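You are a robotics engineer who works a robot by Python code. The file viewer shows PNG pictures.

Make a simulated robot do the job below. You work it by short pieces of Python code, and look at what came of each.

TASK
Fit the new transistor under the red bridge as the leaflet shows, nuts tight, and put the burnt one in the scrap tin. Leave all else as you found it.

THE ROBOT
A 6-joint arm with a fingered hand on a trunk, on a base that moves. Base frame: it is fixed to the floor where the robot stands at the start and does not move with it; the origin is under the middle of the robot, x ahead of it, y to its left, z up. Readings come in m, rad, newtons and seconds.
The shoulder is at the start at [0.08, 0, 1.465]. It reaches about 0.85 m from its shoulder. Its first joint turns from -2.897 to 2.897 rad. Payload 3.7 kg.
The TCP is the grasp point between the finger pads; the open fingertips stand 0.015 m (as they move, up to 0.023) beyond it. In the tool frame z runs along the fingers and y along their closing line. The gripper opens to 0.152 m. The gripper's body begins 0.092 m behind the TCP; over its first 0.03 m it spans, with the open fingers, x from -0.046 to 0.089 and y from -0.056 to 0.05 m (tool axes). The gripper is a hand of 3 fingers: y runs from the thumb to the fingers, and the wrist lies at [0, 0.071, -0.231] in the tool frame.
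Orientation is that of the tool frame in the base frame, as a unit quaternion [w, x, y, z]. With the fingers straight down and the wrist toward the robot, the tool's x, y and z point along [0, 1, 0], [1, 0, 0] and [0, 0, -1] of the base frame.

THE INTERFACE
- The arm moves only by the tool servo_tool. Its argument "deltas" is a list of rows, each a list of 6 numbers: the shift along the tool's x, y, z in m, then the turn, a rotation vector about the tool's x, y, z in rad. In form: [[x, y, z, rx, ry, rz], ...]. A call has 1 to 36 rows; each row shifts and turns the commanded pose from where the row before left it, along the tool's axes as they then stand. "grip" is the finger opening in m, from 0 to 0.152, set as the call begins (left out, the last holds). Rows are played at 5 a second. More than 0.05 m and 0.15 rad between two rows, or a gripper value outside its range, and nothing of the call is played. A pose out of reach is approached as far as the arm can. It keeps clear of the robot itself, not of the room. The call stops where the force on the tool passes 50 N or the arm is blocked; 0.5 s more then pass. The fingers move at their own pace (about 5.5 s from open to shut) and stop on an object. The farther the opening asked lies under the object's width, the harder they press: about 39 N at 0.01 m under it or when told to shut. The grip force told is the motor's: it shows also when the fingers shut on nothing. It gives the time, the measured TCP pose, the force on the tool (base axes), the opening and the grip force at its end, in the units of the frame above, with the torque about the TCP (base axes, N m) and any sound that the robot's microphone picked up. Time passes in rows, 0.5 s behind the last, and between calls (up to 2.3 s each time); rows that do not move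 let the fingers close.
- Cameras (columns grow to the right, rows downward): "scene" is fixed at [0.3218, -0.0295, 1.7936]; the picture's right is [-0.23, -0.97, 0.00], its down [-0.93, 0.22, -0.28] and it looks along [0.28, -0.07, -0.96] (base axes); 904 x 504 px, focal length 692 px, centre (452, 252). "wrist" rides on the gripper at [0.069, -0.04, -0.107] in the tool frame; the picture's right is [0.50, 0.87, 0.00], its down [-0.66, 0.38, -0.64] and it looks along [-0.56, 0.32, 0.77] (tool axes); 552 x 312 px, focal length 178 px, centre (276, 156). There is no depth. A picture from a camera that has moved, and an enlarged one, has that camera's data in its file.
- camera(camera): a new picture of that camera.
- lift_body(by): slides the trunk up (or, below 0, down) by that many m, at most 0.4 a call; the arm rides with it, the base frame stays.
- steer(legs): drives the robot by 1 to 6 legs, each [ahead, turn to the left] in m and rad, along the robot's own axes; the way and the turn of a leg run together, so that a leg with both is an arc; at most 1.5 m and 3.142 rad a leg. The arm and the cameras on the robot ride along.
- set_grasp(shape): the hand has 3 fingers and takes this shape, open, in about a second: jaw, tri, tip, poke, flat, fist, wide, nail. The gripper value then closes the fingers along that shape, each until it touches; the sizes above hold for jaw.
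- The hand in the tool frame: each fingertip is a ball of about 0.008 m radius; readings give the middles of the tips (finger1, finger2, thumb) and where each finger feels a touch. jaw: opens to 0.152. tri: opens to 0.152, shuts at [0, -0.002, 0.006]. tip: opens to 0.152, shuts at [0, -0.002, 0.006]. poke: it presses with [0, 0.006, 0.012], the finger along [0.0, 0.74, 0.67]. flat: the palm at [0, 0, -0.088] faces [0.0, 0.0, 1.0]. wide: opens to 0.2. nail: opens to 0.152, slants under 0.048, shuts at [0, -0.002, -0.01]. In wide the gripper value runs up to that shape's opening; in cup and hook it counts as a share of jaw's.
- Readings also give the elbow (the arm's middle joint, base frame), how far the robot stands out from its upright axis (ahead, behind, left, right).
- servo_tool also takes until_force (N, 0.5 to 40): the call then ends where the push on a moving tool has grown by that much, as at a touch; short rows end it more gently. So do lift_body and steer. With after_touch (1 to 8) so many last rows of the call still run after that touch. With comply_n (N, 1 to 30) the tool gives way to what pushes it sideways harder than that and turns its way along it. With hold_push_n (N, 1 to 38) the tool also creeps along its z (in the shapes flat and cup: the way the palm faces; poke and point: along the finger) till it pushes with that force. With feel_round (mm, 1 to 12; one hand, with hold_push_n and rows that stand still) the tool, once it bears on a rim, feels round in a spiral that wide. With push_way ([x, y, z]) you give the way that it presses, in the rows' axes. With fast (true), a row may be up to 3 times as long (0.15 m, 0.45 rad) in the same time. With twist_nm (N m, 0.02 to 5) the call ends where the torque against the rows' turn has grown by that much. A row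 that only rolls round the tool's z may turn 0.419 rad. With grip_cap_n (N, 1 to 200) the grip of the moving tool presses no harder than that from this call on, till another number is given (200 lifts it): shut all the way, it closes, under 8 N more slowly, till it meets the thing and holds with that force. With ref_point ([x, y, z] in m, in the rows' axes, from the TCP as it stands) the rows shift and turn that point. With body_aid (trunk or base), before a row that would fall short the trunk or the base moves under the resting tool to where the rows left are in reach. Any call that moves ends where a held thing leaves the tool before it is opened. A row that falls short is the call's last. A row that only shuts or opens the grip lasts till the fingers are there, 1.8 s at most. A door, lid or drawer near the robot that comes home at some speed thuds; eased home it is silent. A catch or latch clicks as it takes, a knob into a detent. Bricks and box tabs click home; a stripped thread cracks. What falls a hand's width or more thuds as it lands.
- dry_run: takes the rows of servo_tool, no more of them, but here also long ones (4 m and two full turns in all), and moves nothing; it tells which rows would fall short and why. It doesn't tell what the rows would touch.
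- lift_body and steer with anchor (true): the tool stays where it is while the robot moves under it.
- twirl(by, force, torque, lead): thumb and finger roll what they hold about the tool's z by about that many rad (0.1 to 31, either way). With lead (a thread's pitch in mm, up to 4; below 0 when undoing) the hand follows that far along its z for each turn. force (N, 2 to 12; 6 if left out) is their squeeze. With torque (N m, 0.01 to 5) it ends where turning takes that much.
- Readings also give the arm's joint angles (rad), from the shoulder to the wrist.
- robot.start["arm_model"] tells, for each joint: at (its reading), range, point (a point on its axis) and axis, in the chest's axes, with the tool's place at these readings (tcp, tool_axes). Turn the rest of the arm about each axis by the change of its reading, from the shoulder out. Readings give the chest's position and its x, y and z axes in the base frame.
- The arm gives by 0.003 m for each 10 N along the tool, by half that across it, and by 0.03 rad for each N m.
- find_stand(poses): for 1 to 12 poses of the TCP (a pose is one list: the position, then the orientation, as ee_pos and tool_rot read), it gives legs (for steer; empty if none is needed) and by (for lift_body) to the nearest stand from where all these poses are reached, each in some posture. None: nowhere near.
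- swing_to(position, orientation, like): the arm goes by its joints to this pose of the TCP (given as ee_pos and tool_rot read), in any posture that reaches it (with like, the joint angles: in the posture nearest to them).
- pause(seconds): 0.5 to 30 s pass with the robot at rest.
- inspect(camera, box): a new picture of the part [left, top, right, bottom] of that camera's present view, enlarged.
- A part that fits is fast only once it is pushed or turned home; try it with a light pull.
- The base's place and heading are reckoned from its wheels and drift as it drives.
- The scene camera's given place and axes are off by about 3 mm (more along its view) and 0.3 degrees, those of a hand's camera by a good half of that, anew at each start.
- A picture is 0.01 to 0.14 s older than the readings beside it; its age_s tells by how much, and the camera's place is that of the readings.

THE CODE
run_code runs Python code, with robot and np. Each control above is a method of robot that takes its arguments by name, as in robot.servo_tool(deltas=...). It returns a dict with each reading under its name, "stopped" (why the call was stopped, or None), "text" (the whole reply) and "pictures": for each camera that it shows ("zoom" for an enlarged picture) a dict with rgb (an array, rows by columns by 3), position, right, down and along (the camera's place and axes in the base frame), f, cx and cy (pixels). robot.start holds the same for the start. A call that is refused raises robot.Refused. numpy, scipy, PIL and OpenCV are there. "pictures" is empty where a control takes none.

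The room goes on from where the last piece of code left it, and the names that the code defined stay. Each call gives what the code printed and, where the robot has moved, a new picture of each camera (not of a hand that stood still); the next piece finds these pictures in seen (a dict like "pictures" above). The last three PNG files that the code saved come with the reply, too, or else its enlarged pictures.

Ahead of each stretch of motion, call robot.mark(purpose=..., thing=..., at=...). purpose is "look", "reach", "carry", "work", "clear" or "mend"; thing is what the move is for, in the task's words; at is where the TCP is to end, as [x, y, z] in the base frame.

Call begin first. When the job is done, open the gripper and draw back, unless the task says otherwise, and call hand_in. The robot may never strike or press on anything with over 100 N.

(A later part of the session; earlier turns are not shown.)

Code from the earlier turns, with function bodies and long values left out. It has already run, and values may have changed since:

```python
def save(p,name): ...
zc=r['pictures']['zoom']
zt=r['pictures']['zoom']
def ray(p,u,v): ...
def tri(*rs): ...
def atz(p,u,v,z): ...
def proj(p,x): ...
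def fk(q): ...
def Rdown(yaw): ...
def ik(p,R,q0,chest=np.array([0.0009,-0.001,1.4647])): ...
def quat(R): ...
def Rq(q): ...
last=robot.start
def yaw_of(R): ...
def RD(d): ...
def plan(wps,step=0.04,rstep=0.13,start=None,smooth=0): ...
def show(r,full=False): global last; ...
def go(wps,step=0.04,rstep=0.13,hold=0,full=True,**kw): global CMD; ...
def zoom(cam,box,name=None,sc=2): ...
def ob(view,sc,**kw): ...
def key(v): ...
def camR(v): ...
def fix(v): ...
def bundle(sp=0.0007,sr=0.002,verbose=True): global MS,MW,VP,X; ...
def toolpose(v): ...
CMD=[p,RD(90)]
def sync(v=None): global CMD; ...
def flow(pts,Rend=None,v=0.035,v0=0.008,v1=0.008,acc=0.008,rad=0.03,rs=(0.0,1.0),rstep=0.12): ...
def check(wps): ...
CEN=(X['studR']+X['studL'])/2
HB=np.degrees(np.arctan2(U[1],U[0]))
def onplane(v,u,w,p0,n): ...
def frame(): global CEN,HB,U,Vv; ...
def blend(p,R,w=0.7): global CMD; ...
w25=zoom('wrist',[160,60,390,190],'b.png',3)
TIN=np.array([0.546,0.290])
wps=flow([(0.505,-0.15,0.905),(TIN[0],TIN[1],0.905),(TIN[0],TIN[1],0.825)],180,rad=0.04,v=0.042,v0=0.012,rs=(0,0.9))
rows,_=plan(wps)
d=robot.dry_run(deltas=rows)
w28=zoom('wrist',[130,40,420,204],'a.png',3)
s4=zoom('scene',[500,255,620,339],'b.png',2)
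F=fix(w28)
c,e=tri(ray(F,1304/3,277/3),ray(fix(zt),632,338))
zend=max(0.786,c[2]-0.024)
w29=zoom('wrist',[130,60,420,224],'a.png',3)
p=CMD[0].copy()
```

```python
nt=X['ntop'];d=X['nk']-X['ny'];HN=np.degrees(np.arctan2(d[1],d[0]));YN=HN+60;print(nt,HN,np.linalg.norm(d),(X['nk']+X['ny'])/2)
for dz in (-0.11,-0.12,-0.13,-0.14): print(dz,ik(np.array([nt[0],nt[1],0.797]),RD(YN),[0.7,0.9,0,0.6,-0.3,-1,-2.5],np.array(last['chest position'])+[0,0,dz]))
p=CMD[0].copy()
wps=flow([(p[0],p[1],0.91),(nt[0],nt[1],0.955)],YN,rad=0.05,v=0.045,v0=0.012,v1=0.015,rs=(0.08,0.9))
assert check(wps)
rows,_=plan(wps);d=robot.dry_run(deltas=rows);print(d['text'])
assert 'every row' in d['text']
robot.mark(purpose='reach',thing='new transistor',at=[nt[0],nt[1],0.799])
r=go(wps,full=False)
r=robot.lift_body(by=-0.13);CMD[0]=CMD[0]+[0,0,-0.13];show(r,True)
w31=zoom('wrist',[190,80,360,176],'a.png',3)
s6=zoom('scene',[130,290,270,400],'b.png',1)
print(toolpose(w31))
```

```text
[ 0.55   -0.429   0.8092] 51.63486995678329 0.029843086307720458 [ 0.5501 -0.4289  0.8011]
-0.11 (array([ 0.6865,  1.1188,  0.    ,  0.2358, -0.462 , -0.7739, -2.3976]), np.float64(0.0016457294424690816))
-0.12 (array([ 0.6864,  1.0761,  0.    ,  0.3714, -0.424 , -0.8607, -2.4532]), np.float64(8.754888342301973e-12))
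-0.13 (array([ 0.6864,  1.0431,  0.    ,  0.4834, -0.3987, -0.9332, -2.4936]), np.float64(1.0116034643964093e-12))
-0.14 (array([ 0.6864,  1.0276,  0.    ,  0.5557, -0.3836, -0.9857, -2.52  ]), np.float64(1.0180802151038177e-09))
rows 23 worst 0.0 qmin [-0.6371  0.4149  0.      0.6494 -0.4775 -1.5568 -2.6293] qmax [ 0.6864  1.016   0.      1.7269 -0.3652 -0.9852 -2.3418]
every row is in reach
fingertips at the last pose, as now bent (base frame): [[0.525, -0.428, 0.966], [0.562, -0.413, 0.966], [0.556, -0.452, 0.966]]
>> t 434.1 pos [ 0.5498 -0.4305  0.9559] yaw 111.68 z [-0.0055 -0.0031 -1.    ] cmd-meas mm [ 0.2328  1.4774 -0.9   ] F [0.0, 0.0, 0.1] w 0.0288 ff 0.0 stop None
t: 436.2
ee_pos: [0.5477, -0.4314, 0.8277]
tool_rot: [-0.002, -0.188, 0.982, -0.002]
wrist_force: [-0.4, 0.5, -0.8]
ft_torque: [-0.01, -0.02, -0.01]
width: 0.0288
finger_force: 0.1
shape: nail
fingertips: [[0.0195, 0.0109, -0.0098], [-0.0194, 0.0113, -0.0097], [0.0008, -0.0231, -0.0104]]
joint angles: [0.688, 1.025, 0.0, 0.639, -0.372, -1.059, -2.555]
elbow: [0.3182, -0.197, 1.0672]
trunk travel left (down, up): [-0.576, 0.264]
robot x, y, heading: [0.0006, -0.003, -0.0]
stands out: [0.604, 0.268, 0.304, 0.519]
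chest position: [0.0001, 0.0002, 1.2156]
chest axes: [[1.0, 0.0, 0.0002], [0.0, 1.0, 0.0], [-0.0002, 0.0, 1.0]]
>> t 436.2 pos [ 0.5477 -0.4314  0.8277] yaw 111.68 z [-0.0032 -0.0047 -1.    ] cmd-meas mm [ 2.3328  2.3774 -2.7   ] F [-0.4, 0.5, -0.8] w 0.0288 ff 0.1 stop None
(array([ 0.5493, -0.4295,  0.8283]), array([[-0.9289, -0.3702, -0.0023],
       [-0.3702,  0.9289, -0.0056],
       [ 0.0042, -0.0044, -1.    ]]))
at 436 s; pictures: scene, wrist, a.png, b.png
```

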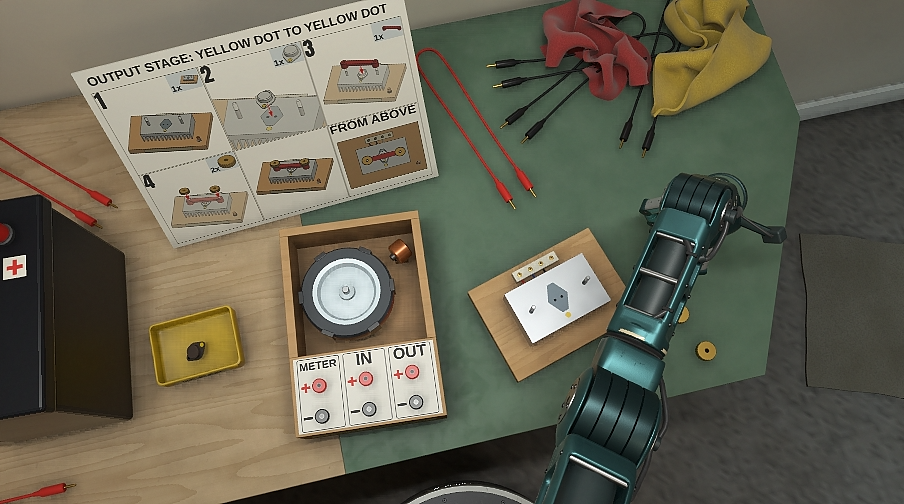

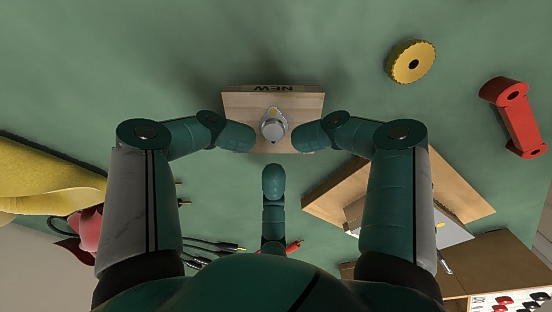

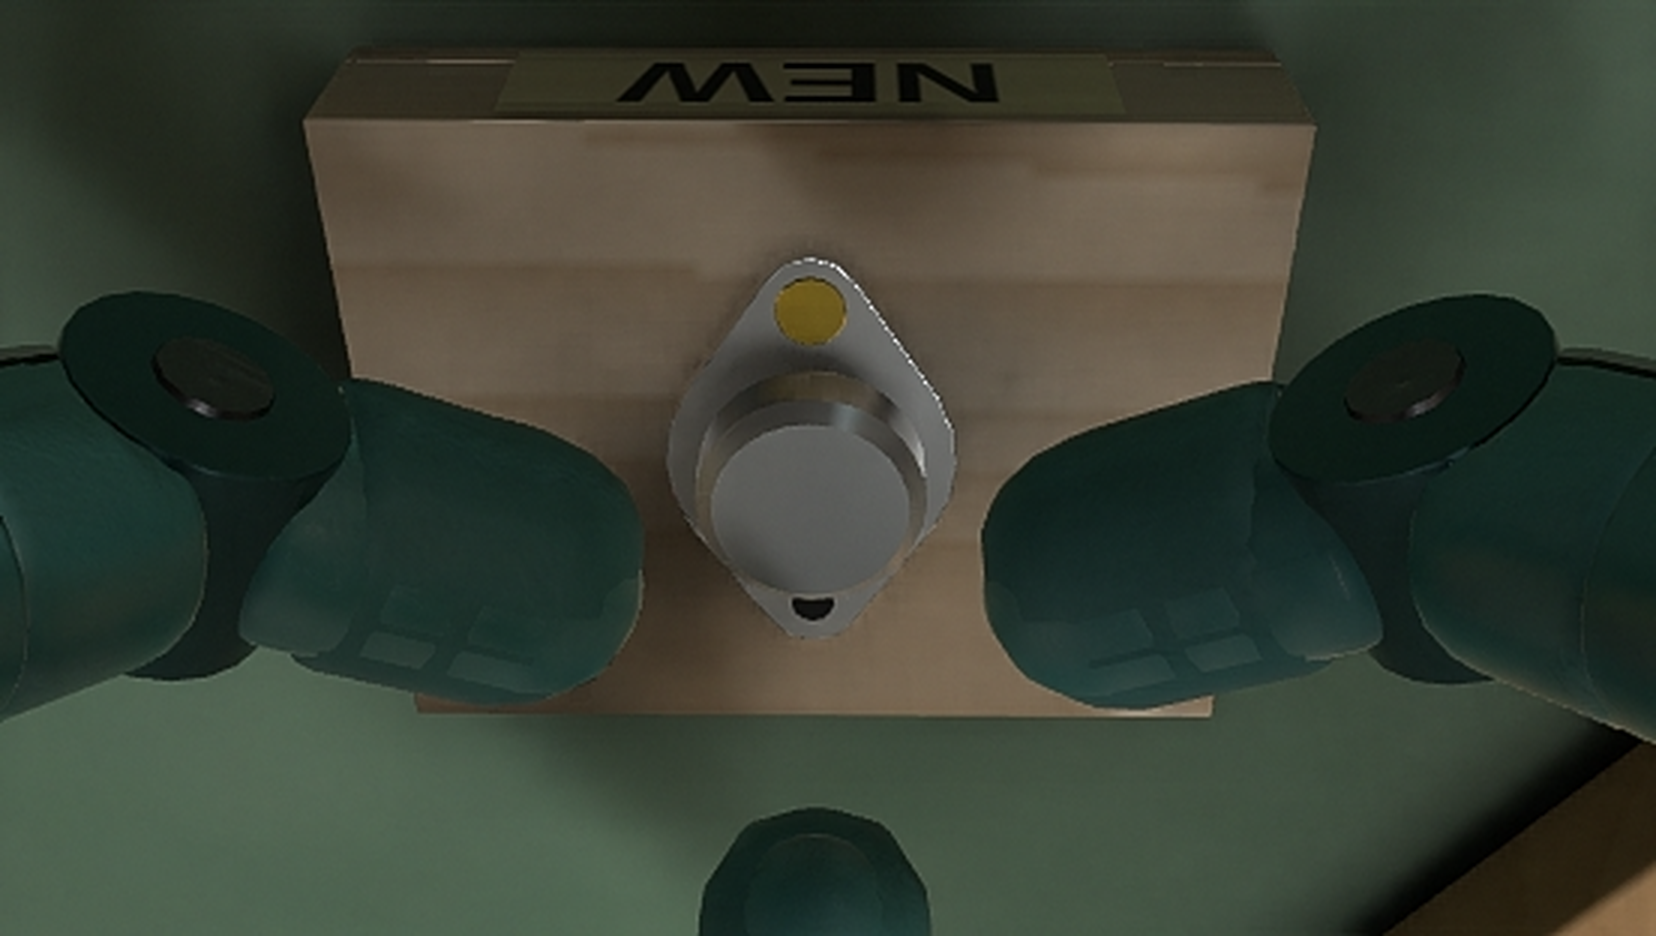

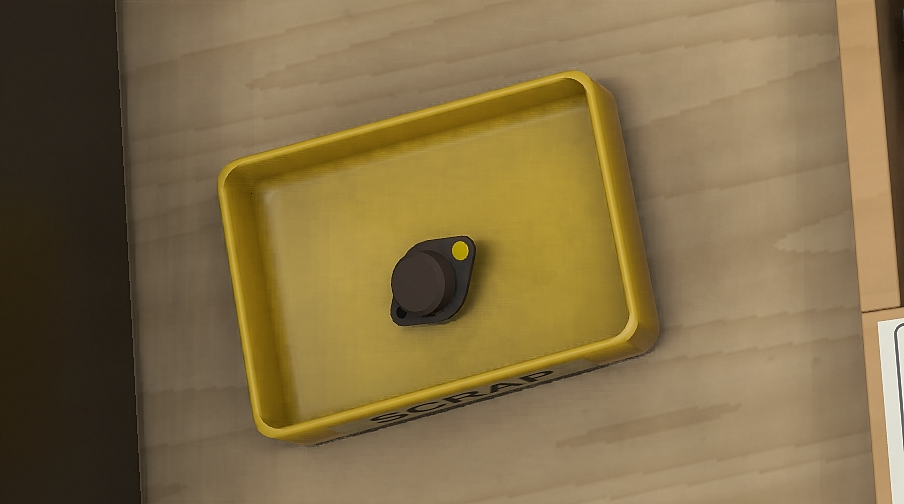

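```python
ob(w31,3,ny=(810,311),ntop=(810,511),b2=(303,119),b3=(1317,124),b1=(418,713),b4=(1211,717));ob(zc,1,b3=(496,452))
bundle(verbose=['ntop','ny','nk','b1','tdot','ttop']);frame()
p,R=toolpose(w31);print(p,yaw_of(R),R[:,2],CMD[0],yaw_of(CMD[1]));print('w25',toolpose(w25)[0])
blend(p,R,0.6);CMD[0][2]=p[2]
nt=X['ntop']
g=nt+0.0007*RD(YN)[:,1];zg=X['ny'][2]-0.0016
r=go([((g[0],g[1],0.812),YN,0.007),((g[0],g[1],zg),YN,0.003)],until_force=3)
w32=zoom('wrist',[190,90,360,186],'a.png',3)
print(toolpose(w32))
```

```text
cost 59.39270555987033 wrist [ 1.9567  0.9393  1.3267  3.1443 -1.2535 -2.9662] sd [0.2559 1.2924 1.4866 1.3553 1.4133 1.5555] 
scene [ 1.0188  0.1308 -2.3208  0.446   1.9171 -3.2113]
[ 0.1888 -0.3192  1.0519] [-0.0074 -0.0729 -0.6107  1.4205 -0.054   1.3129]
[ 0.4159 -0.2529  0.9934] [ 0.0302  0.5804 -0.381  -0.2244 -0.5409  0.9868]
[ 0.4173 -0.254   0.9453] [ 0.2691 -0.2577  0.8358 -0.1815  0.0623 -1.0277]
[ 0.4183 -0.248   0.9687] [-0.7172  0.2284 -0.2642 -0.1911  0.7203 -0.5776]
[ 0.419  -0.2269  0.9597] [ 0.179  -0.6199 -0.3687  1.7759 -0.4002  0.9218]
[ 0.4196 -0.229   0.9831] [-0.5703 -0.6828  0.2213  0.4613 -0.2616 -0.5485]
[ 0.4218 -0.2521  0.996 ] [ 0.1653  0.498  -0.3141 -0.5016  0.0597  0.4055]
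[ 0.4221 -0.2494  0.9623] [ 0.6778  0.3583  0.6112  0.7299  0.0286 -0.5992]
[ 0.4223 -0.2505  0.9394] [-0.104   1.1486  0.026  -0.872  -0.9794 -0.3961]
[ 0.4402 -0.3113  0.9591] [-0.127   0.7775 -0.0351  0.2903  0.3632 -2.3202]
[ 0.4436 -0.3069  1.117 ] [-0.1954  0.3083  0.5696 -0.4802 -0.1426  0.1859]
[ 0.4448 -0.3061  0.9973] [-0.2589 -0.6725 -0.4136 -0.8604  0.1545  0.9235]
[ 0.4503 -0.2563  0.9612] [ 0.7015 -1.0818  0.3802 -0.2253  0.3836 -0.4764]
[ 0.4731 -0.3409  0.9624] [ 0.5424 -0.3177  0.0856  0.3228  0.8084 -1.3848]
[ 0.5    -0.4917  0.9358] [ 0.1996 -0.079  -0.1799 -0.0667 -0.3364  1.2757]
tdot [ 0.4847 -0.2335  0.8354] [0.5 0.3 2. ]
ny [ 0.5411 -0.4406  0.8012] [0.7 0.6 2. ]
nk [ 0.5596 -0.4172  0.8011] [0.7 0.5 2. ]
ntop [ 0.5503 -0.4291  0.809 ] [0.7 0.5 2. ]
b1 [ 0.6001 -0.4302  0.7992] [0.7 0.6 2. ]
ttop [ 0.4994 -0.2301  0.8428] [0.5 0.4 2. ]
[ 0.5491 -0.4295  0.8284] 111.6609349729287 [-0.0027 -0.0052 -1.    ] [ 0.55  -0.429  0.825] 111.63486995678326
w25 [ 0.5005 -0.2289  0.8333]
t: 438.3
ee_pos: [0.549, -0.4304, 0.7974]
tool_rot: [-0.002, -0.188, 0.982, -0.002]
wrist_force: [0.1, 0.5, 0.4]
ft_torque: [0.03, 0.03, 0.0]
width: 0.0289
finger_force: 0.1
shape: nail
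fingertips: [[0.0195, 0.0109, -0.0098], [-0.0194, 0.0113, -0.0097], [0.0008, -0.0231, -0.0104]]
touch: [-, [-0.0164, 0.0085, -0.0022], -]
joint angles: [0.686, 1.054, 0.0, 0.461, -0.41, -0.922, -2.485]
elbow: [0.3199, -0.1983, 1.0744]
joints allow a turn about the tool's z of: [0.0, -0.349]
trunk travel left (down, up): [-0.576, 0.264]
robot x, y, heading: [0.0006, -0.003, -0.0]
stands out: [0.605, 0.268, 0.304, 0.518]
chest position: [0.0004, 0.0001, 1.2156]
chest axes: [[1.0, 0.0, -0.0001], [0.0, 1.0, 0.0001], [0.0001, -0.0001, 1.0]]
>> t 438.3 pos [ 0.549  -0.4304  0.7974] yaw 111.68 z [-0.0032 -0.0047 -1.    ] cmd-meas mm [1.0625 1.9882 2.193 ] F [0.1, 0.5, 0.4] w 0.0289 ff 0.1 stop None
(array([ 0.5484, -0.4293,  0.7985]), array([[-0.9303, -0.3669, -0.0043],
       [-0.3669,  0.9303, -0.0044],
       [ 0.0056, -0.0025, -1.    ]]))
at 438 s; pictures: scene, wrist, a.png
```

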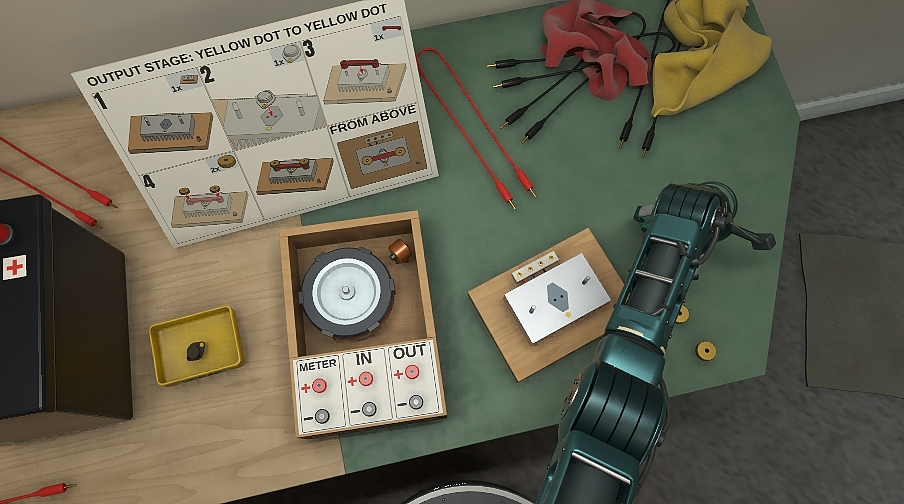

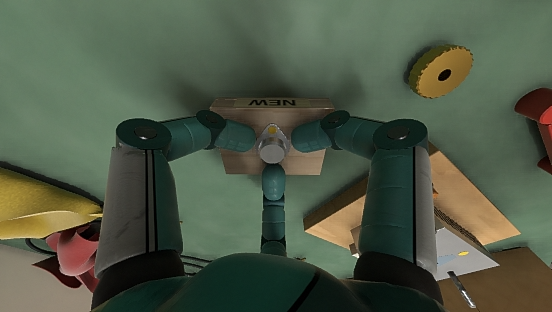

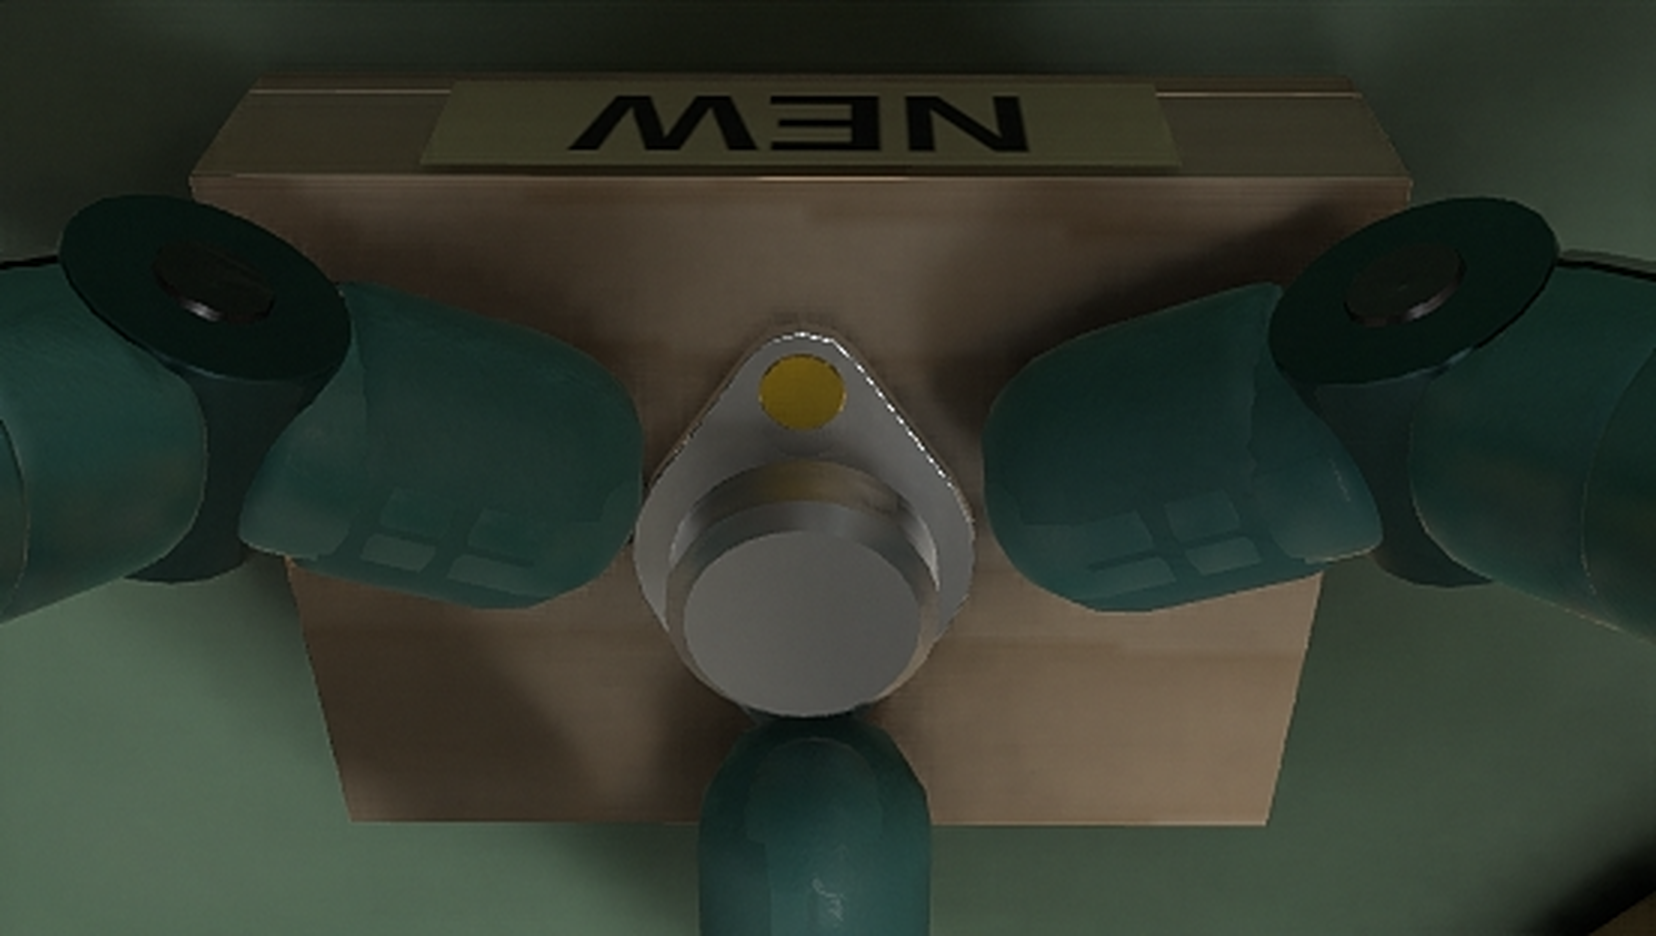

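```python
ob(w32,3,ny=(802,392),ntop=(802,624),b2=(190,175),b3=(1413,179),b1=(351,821),b4=(1266,826))
import io,contextlib
def qb(names):
    b=io.StringIO()
    with contextlib.redirect_stdout(b): bundle(verbose=names)
    print('\n'.join(l for l in b.getvalue().split('\n') if not l.startswith('[')));frame()
qb(['ntop','ny'])
p,R=toolpose(w32);print(p,yaw_of(R),R[:,2],CMD[0],'cap in tool',R.T@(X['ntop']-p))
p5,R5=toolpose(w25);print('burnt cap in tool',R5.T@(X['ttop']-p5))
dl=R.T@(X['ntop']-p)-np.array([0.0003,-0.0010,0]);dl=R@dl;dl[2]=0.0015;print(dl)
r=go([(CMD[0]+dl,None)],full=False)
r=go([],hold=4,grip=0.0,grip_cap_n=12)
w33=zoom('wrist',[190,90,360,186],'a.png',3)
```

```text
cost 60.94985682603617 wrist [ 1.992   0.8559  1.2699  3.1939 -1.7738 -2.2807] sd [0.2535 1.2906 1.4837 1.334  1.3521 1.4439] 
scene [ 0.9315  0.0801 -2.3682  0.4523  2.1656 -2.2643]
ny [ 0.5409 -0.4407  0.8011] [0.6 0.5 2. ]
ntop [ 0.55   -0.4293  0.8088] [0.6 0.5 2. ]

[ 0.5492 -0.429   0.7988] 111.54846406354255 [-0.0033 -0.0042 -1.    ] [ 0.5501 -0.4284  0.7996] cap in tool [-0.0006 -0.0006 -0.01  ]
burnt cap in tool [ 0.0008 -0.0015 -0.0095]
[0.0007 0.0008 0.0015]
>> t 438.8 pos [ 0.5489 -0.4296  0.7984] yaw 111.68 z [-0.0008  0.0039 -1.    ] cmd-meas mm [1.9034 1.9807 2.693 ] F [-0.9, -0.2, -0.8] w 0.0287 ff 0.1 stop None
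t: 440.4
ee_pos: [0.5499, -0.4288, 0.7985]
tool_rot: [0.0, -0.188, 0.982, 0.002]
wrist_force: [1.0, -0.4, 0.6]
mean force: [0.2, 0.05, 0.33]
ft_torque: [0.04, 0.03, 0.01]
width: 0.0164
finger_force: 12.3
shape: nail
fingertips: [[0.0152, 0.0077, -0.0112], [-0.0131, 0.0065, -0.0115], [-0.0004, -0.0153, -0.0114]]
touch: [[0.0101, 0.0055, -0.0098], [-0.008, 0.0043, -0.008], [0.001, -0.0097, -0.009]]
joint angles: [0.686, 1.051, 0.0, 0.475, -0.396, -0.935, -2.494]
elbow: [0.324, -0.1996, 1.0779]
joints allow a turn about the tool's z of: [0.0, -0.349]
trunk travel left (down, up): [-0.576, 0.264]
robot x, y, heading: [0.0006, -0.003, -0.0]
stands out: [0.602, 0.268, 0.304, 0.518]
chest position: [0.0004, 0.0, 1.2156]
chest axes: [[1.0, 0.0, -0.0001], [0.0, 1.0, 0.0002], [0.0001, -0.0002, 1.0]]
>> t 440.4 pos [ 0.5499 -0.4288  0.7985] yaw 111.68 z [-0.0008  0.0039 -1.    ] cmd-meas mm [0.9034 1.1807 2.593 ] F [1.0, -0.4, 0.6] w 0.0164 ff 12.3 stop None
at 440 s; pictures: scene, wrist, a.png
```

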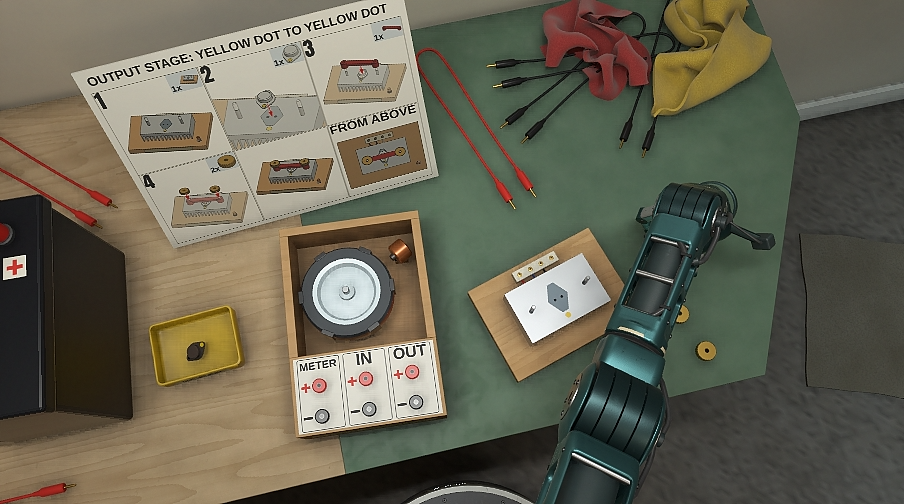

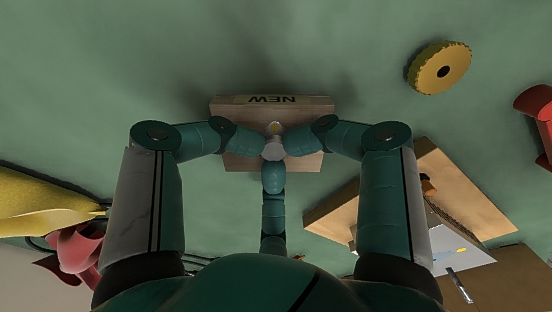

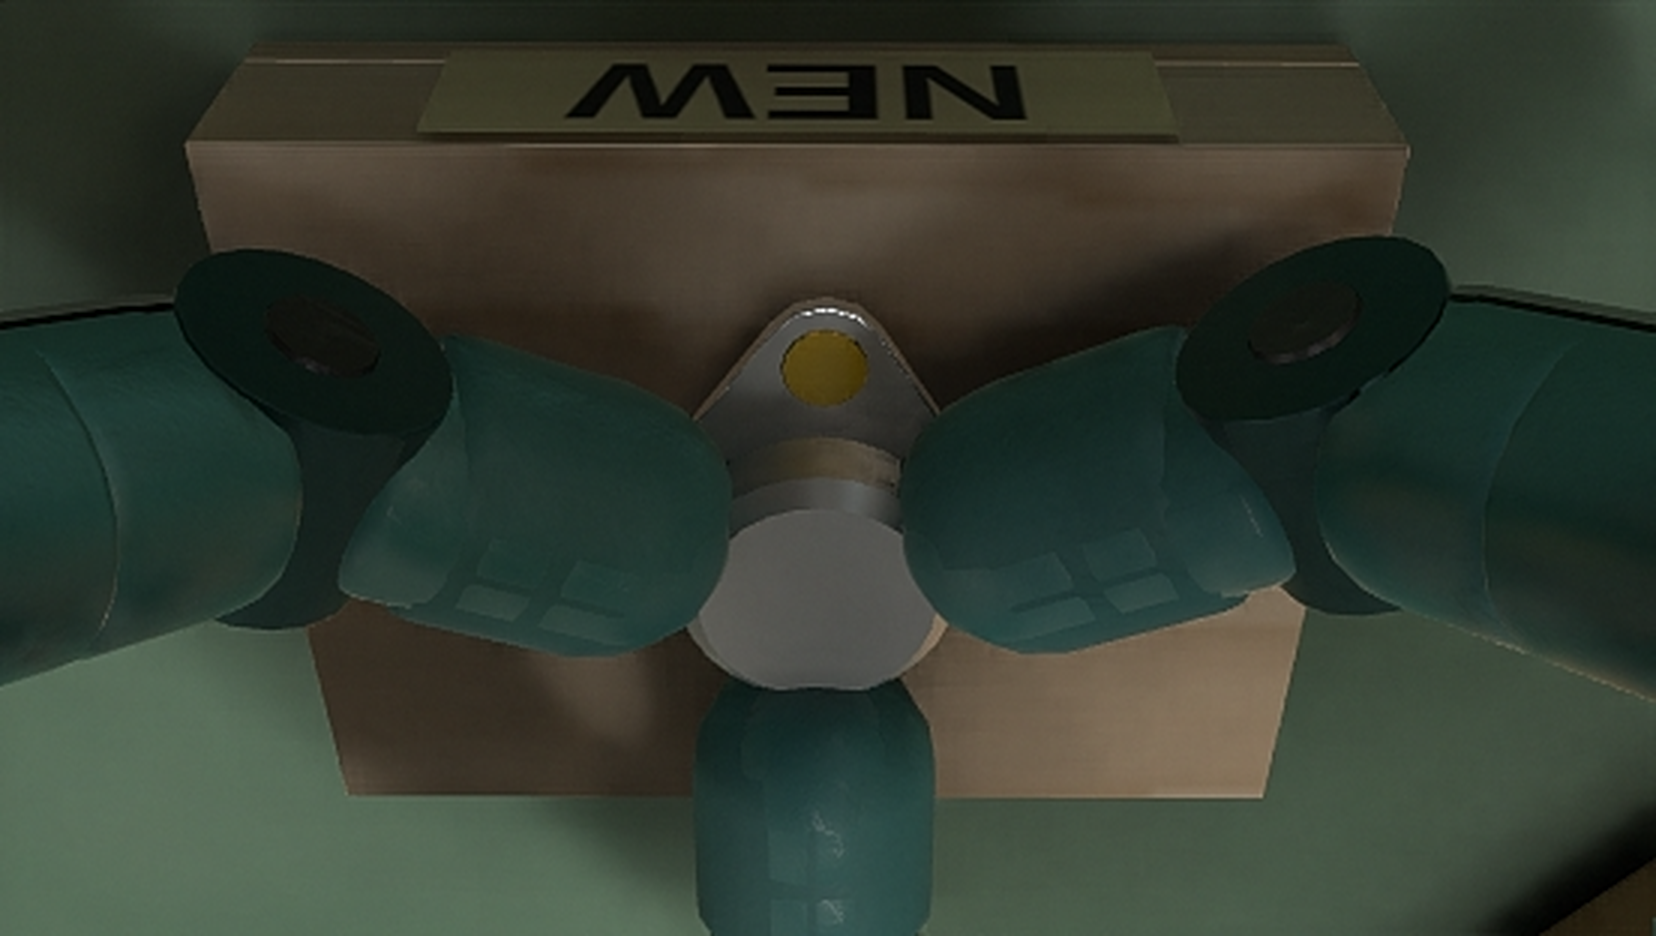

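```python
robot.mark(purpose='carry',thing='new transistor',at=[CEN[0],CEN[1],0.834])
r=go([(CMD[0]+[0,0,0.012],None,0.003),(CMD[0]+[0,0,0.022],None,0.005)],until_force=10)
w34=zoom('wrist',[190,80,360,176],'a.png',3)
```

```text
t: 442.0
ee_pos: [0.5492, -0.4293, 0.8215]
tool_rot: [0.0, -0.188, 0.982, 0.002]
wrist_force: [0.5, 0.8, -1.0]
ft_torque: [0.01, 0.01, -0.04]
width: 0.0164
finger_force: 11.8
shape: nail
fingertips: [[0.0152, 0.0077, -0.0112], [-0.0131, 0.0065, -0.0115], [-0.0004, -0.0153, -0.0114]]
touch: [[0.0096, 0.0053, -0.0086], [-0.0082, 0.0034, -0.0075], [0.001, -0.0101, -0.0089]]
joint angles: [0.688, 1.031, 0.0, 0.604, -0.368, -1.035, -2.545]
elbow: [0.3185, -0.1961, 1.0719]
joints allow a turn about the tool's z of: [0.175, -0.349]
trunk travel left (down, up): [-0.576, 0.264]
robot x, y, heading: [0.0006, -0.003, -0.0]
stands out: [0.602, 0.268, 0.304, 0.519]
chest position: [0.0003, 0.0001, 1.2156]
chest axes: [[1.0, 0.0, 0.0], [0.0, 1.0, 0.0001], [0.0, -0.0001, 1.0]]
>> t 442.0 pos [ 0.5492 -0.4293  0.8215] yaw 111.68 z [-0.0008  0.0039 -1.    ] cmd-meas mm [1.6034 1.6807 1.593 ] F [0.5, 0.8, -1.0] w 0.0164 ff 11.8 stop None
at 442 s; pictures: scene, wrist, a.png
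```

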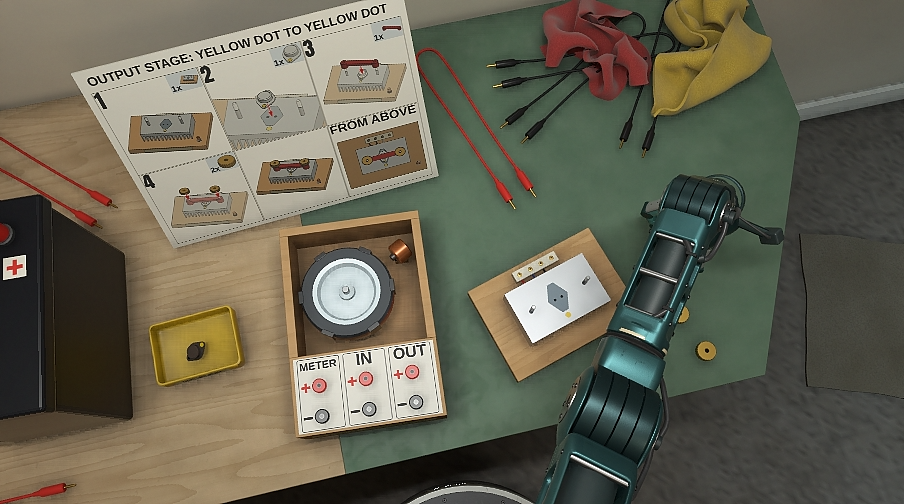

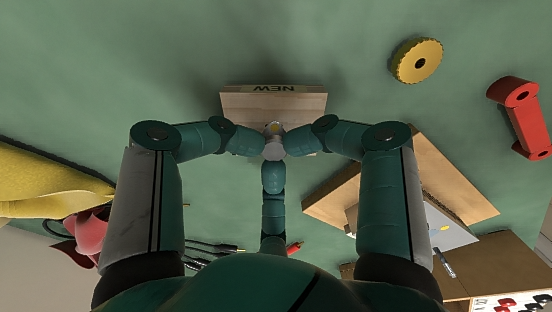

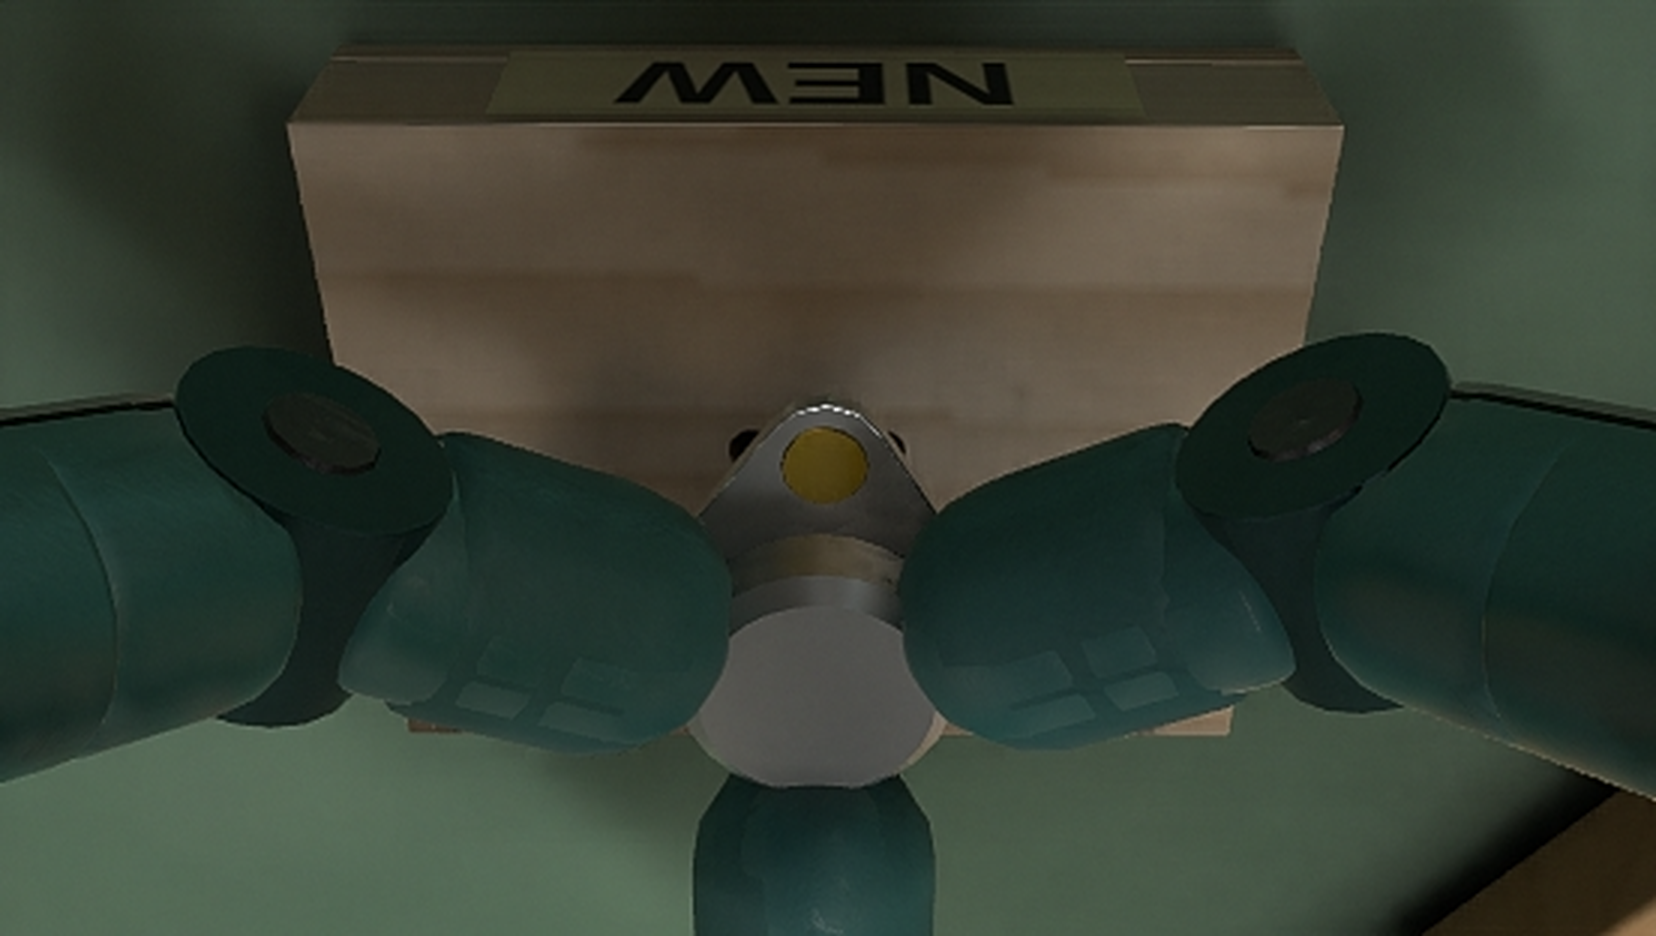

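```python
ob(w33,3,b2=(185,141),b3=(1411,146),b1=(347,795),b4=(1263,799))
w34b=zoom('wrist',[228,115,320,167],'c.png',3)
r=robot.lift_body(by=0.11);CMD[0]=CMD[0]+[0,0,0.11];show(r)
qb(['ntop','ny'])
p,R=toolpose(w33);F=fix(w33)
a=atz(F,824/3,368/3,X['ny'][2]);b=atz(F,816/3,603/3,X['ntop'][2])
print('dot',R.T@(a-p),'top',R.T@(b-p),'heading',np.degrees(np.arctan2(*(b-a)[1::-1])),np.linalg.norm((b-a)[:2]),'yaw',yaw_of(R),'moved',b-X['ntop'])
YI=HB-90+yaw_of(R)-np.degrees(np.arctan2(*(b-a)[1::-1]));print(YI)
off=RD(YI)@(R.T@(b-p))
g=CEN-off
wps=flow([(g[0],g[1],0.895),(g[0],g[1],0.853)],YI,rad=0.025,v=0.035,v0=0.015,v1=0.006,rs=(0,0.8))
assert check(wps)
r=go(wps)
w35=zoom('wrist',[160,60,390,190],'a.png',3)
w35b=zoom('wrist',[228,112,320,164],'b.png',3)
```

```text
>> t 444.0 pos [ 0.5499 -0.4294  0.9307] yaw 111.68 z [-0.0008  0.0039 -1.    ] cmd-meas mm [0.9034 1.7807 2.393 ] F [-0.2, 0.0, -0.8] w 0.0164 ff 12.2 stop None
cost 61.96017758828281 wrist [ 1.9973  0.8282  1.3315  3.2604 -1.947  -2.1678] sd [0.2522 1.2892 1.4817 1.3244 1.3155 1.3762] 
scene [ 0.7285  0.0832 -2.7127  0.5379  2.319  -2.0089]
ny [ 0.5409 -0.4409  0.8009] [0.5 0.5 2. ]
ntop [ 0.5501 -0.4294  0.8086] [0.5 0.5 2. ]

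dot [ 0.0138 -0.0071 -0.0009] top [ 0.0007 -0.0002 -0.0086] heading 49.31876564399498 0.014884661434214757 yaw 111.62319221523371 moved [-0.0005  0.0013  0.    ]
77.58954117221879
rows 11 worst 0.0 qmin [ 0.3506  0.525   0.      0.7708 -0.7059 -1.7743 -2.5062] qmax [ 0.6607  0.9521  0.      1.3904 -0.3962 -1.1416 -1.8463]
t: 446.7
ee_pos: [0.4991, -0.2323, 0.8513]
tool_rot: [0.001, 0.107, 0.994, -0.001]
wrist_force: [0.1, 0.5, 0.6]
ft_torque: [-0.03, 0.04, 0.0]
width: 0.0162
finger_force: 12.6
shape: nail
fingertips: [[0.0152, 0.0077, -0.0112], [-0.0128, 0.0062, -0.0094], [-0.0004, -0.0153, -0.0114]]
touch: [[0.0092, 0.005, -0.0094], [-0.0084, 0.0044, -0.0086], [0.0003, -0.0094, -0.0087]]
joint angles: [0.36, 0.527, 0.0, 1.304, -0.695, -1.677, -1.847]
elbow: [0.2701, -0.0741, 1.0488]
joints allow a turn about the tool's z of: [0.698, -1.047]
trunk travel left (down, up): [-0.686, 0.154]
robot x, y, heading: [0.0006, -0.003, -0.0]
stands out: [0.571, 0.268, 0.304, 0.306]
chest position: [0.0001, -0.0018, 1.3251]
chest axes: [[1.0, 0.0, -0.0001], [0.0, 1.0, 0.0001], [0.0001, -0.0001, 1.0]]
>> t 446.7 pos [ 0.4991 -0.2323  0.8513] yaw 77.71 z [ 0.0018 -0.0022 -1.    ] cmd-meas mm [0.6055 2.6355 1.7   ] F [0.1, 0.5, 0.6] w 0.0162 ff 12.6 stop None
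at 447 s; pictures: scene, wrist, c.png, a.png, b.png
```

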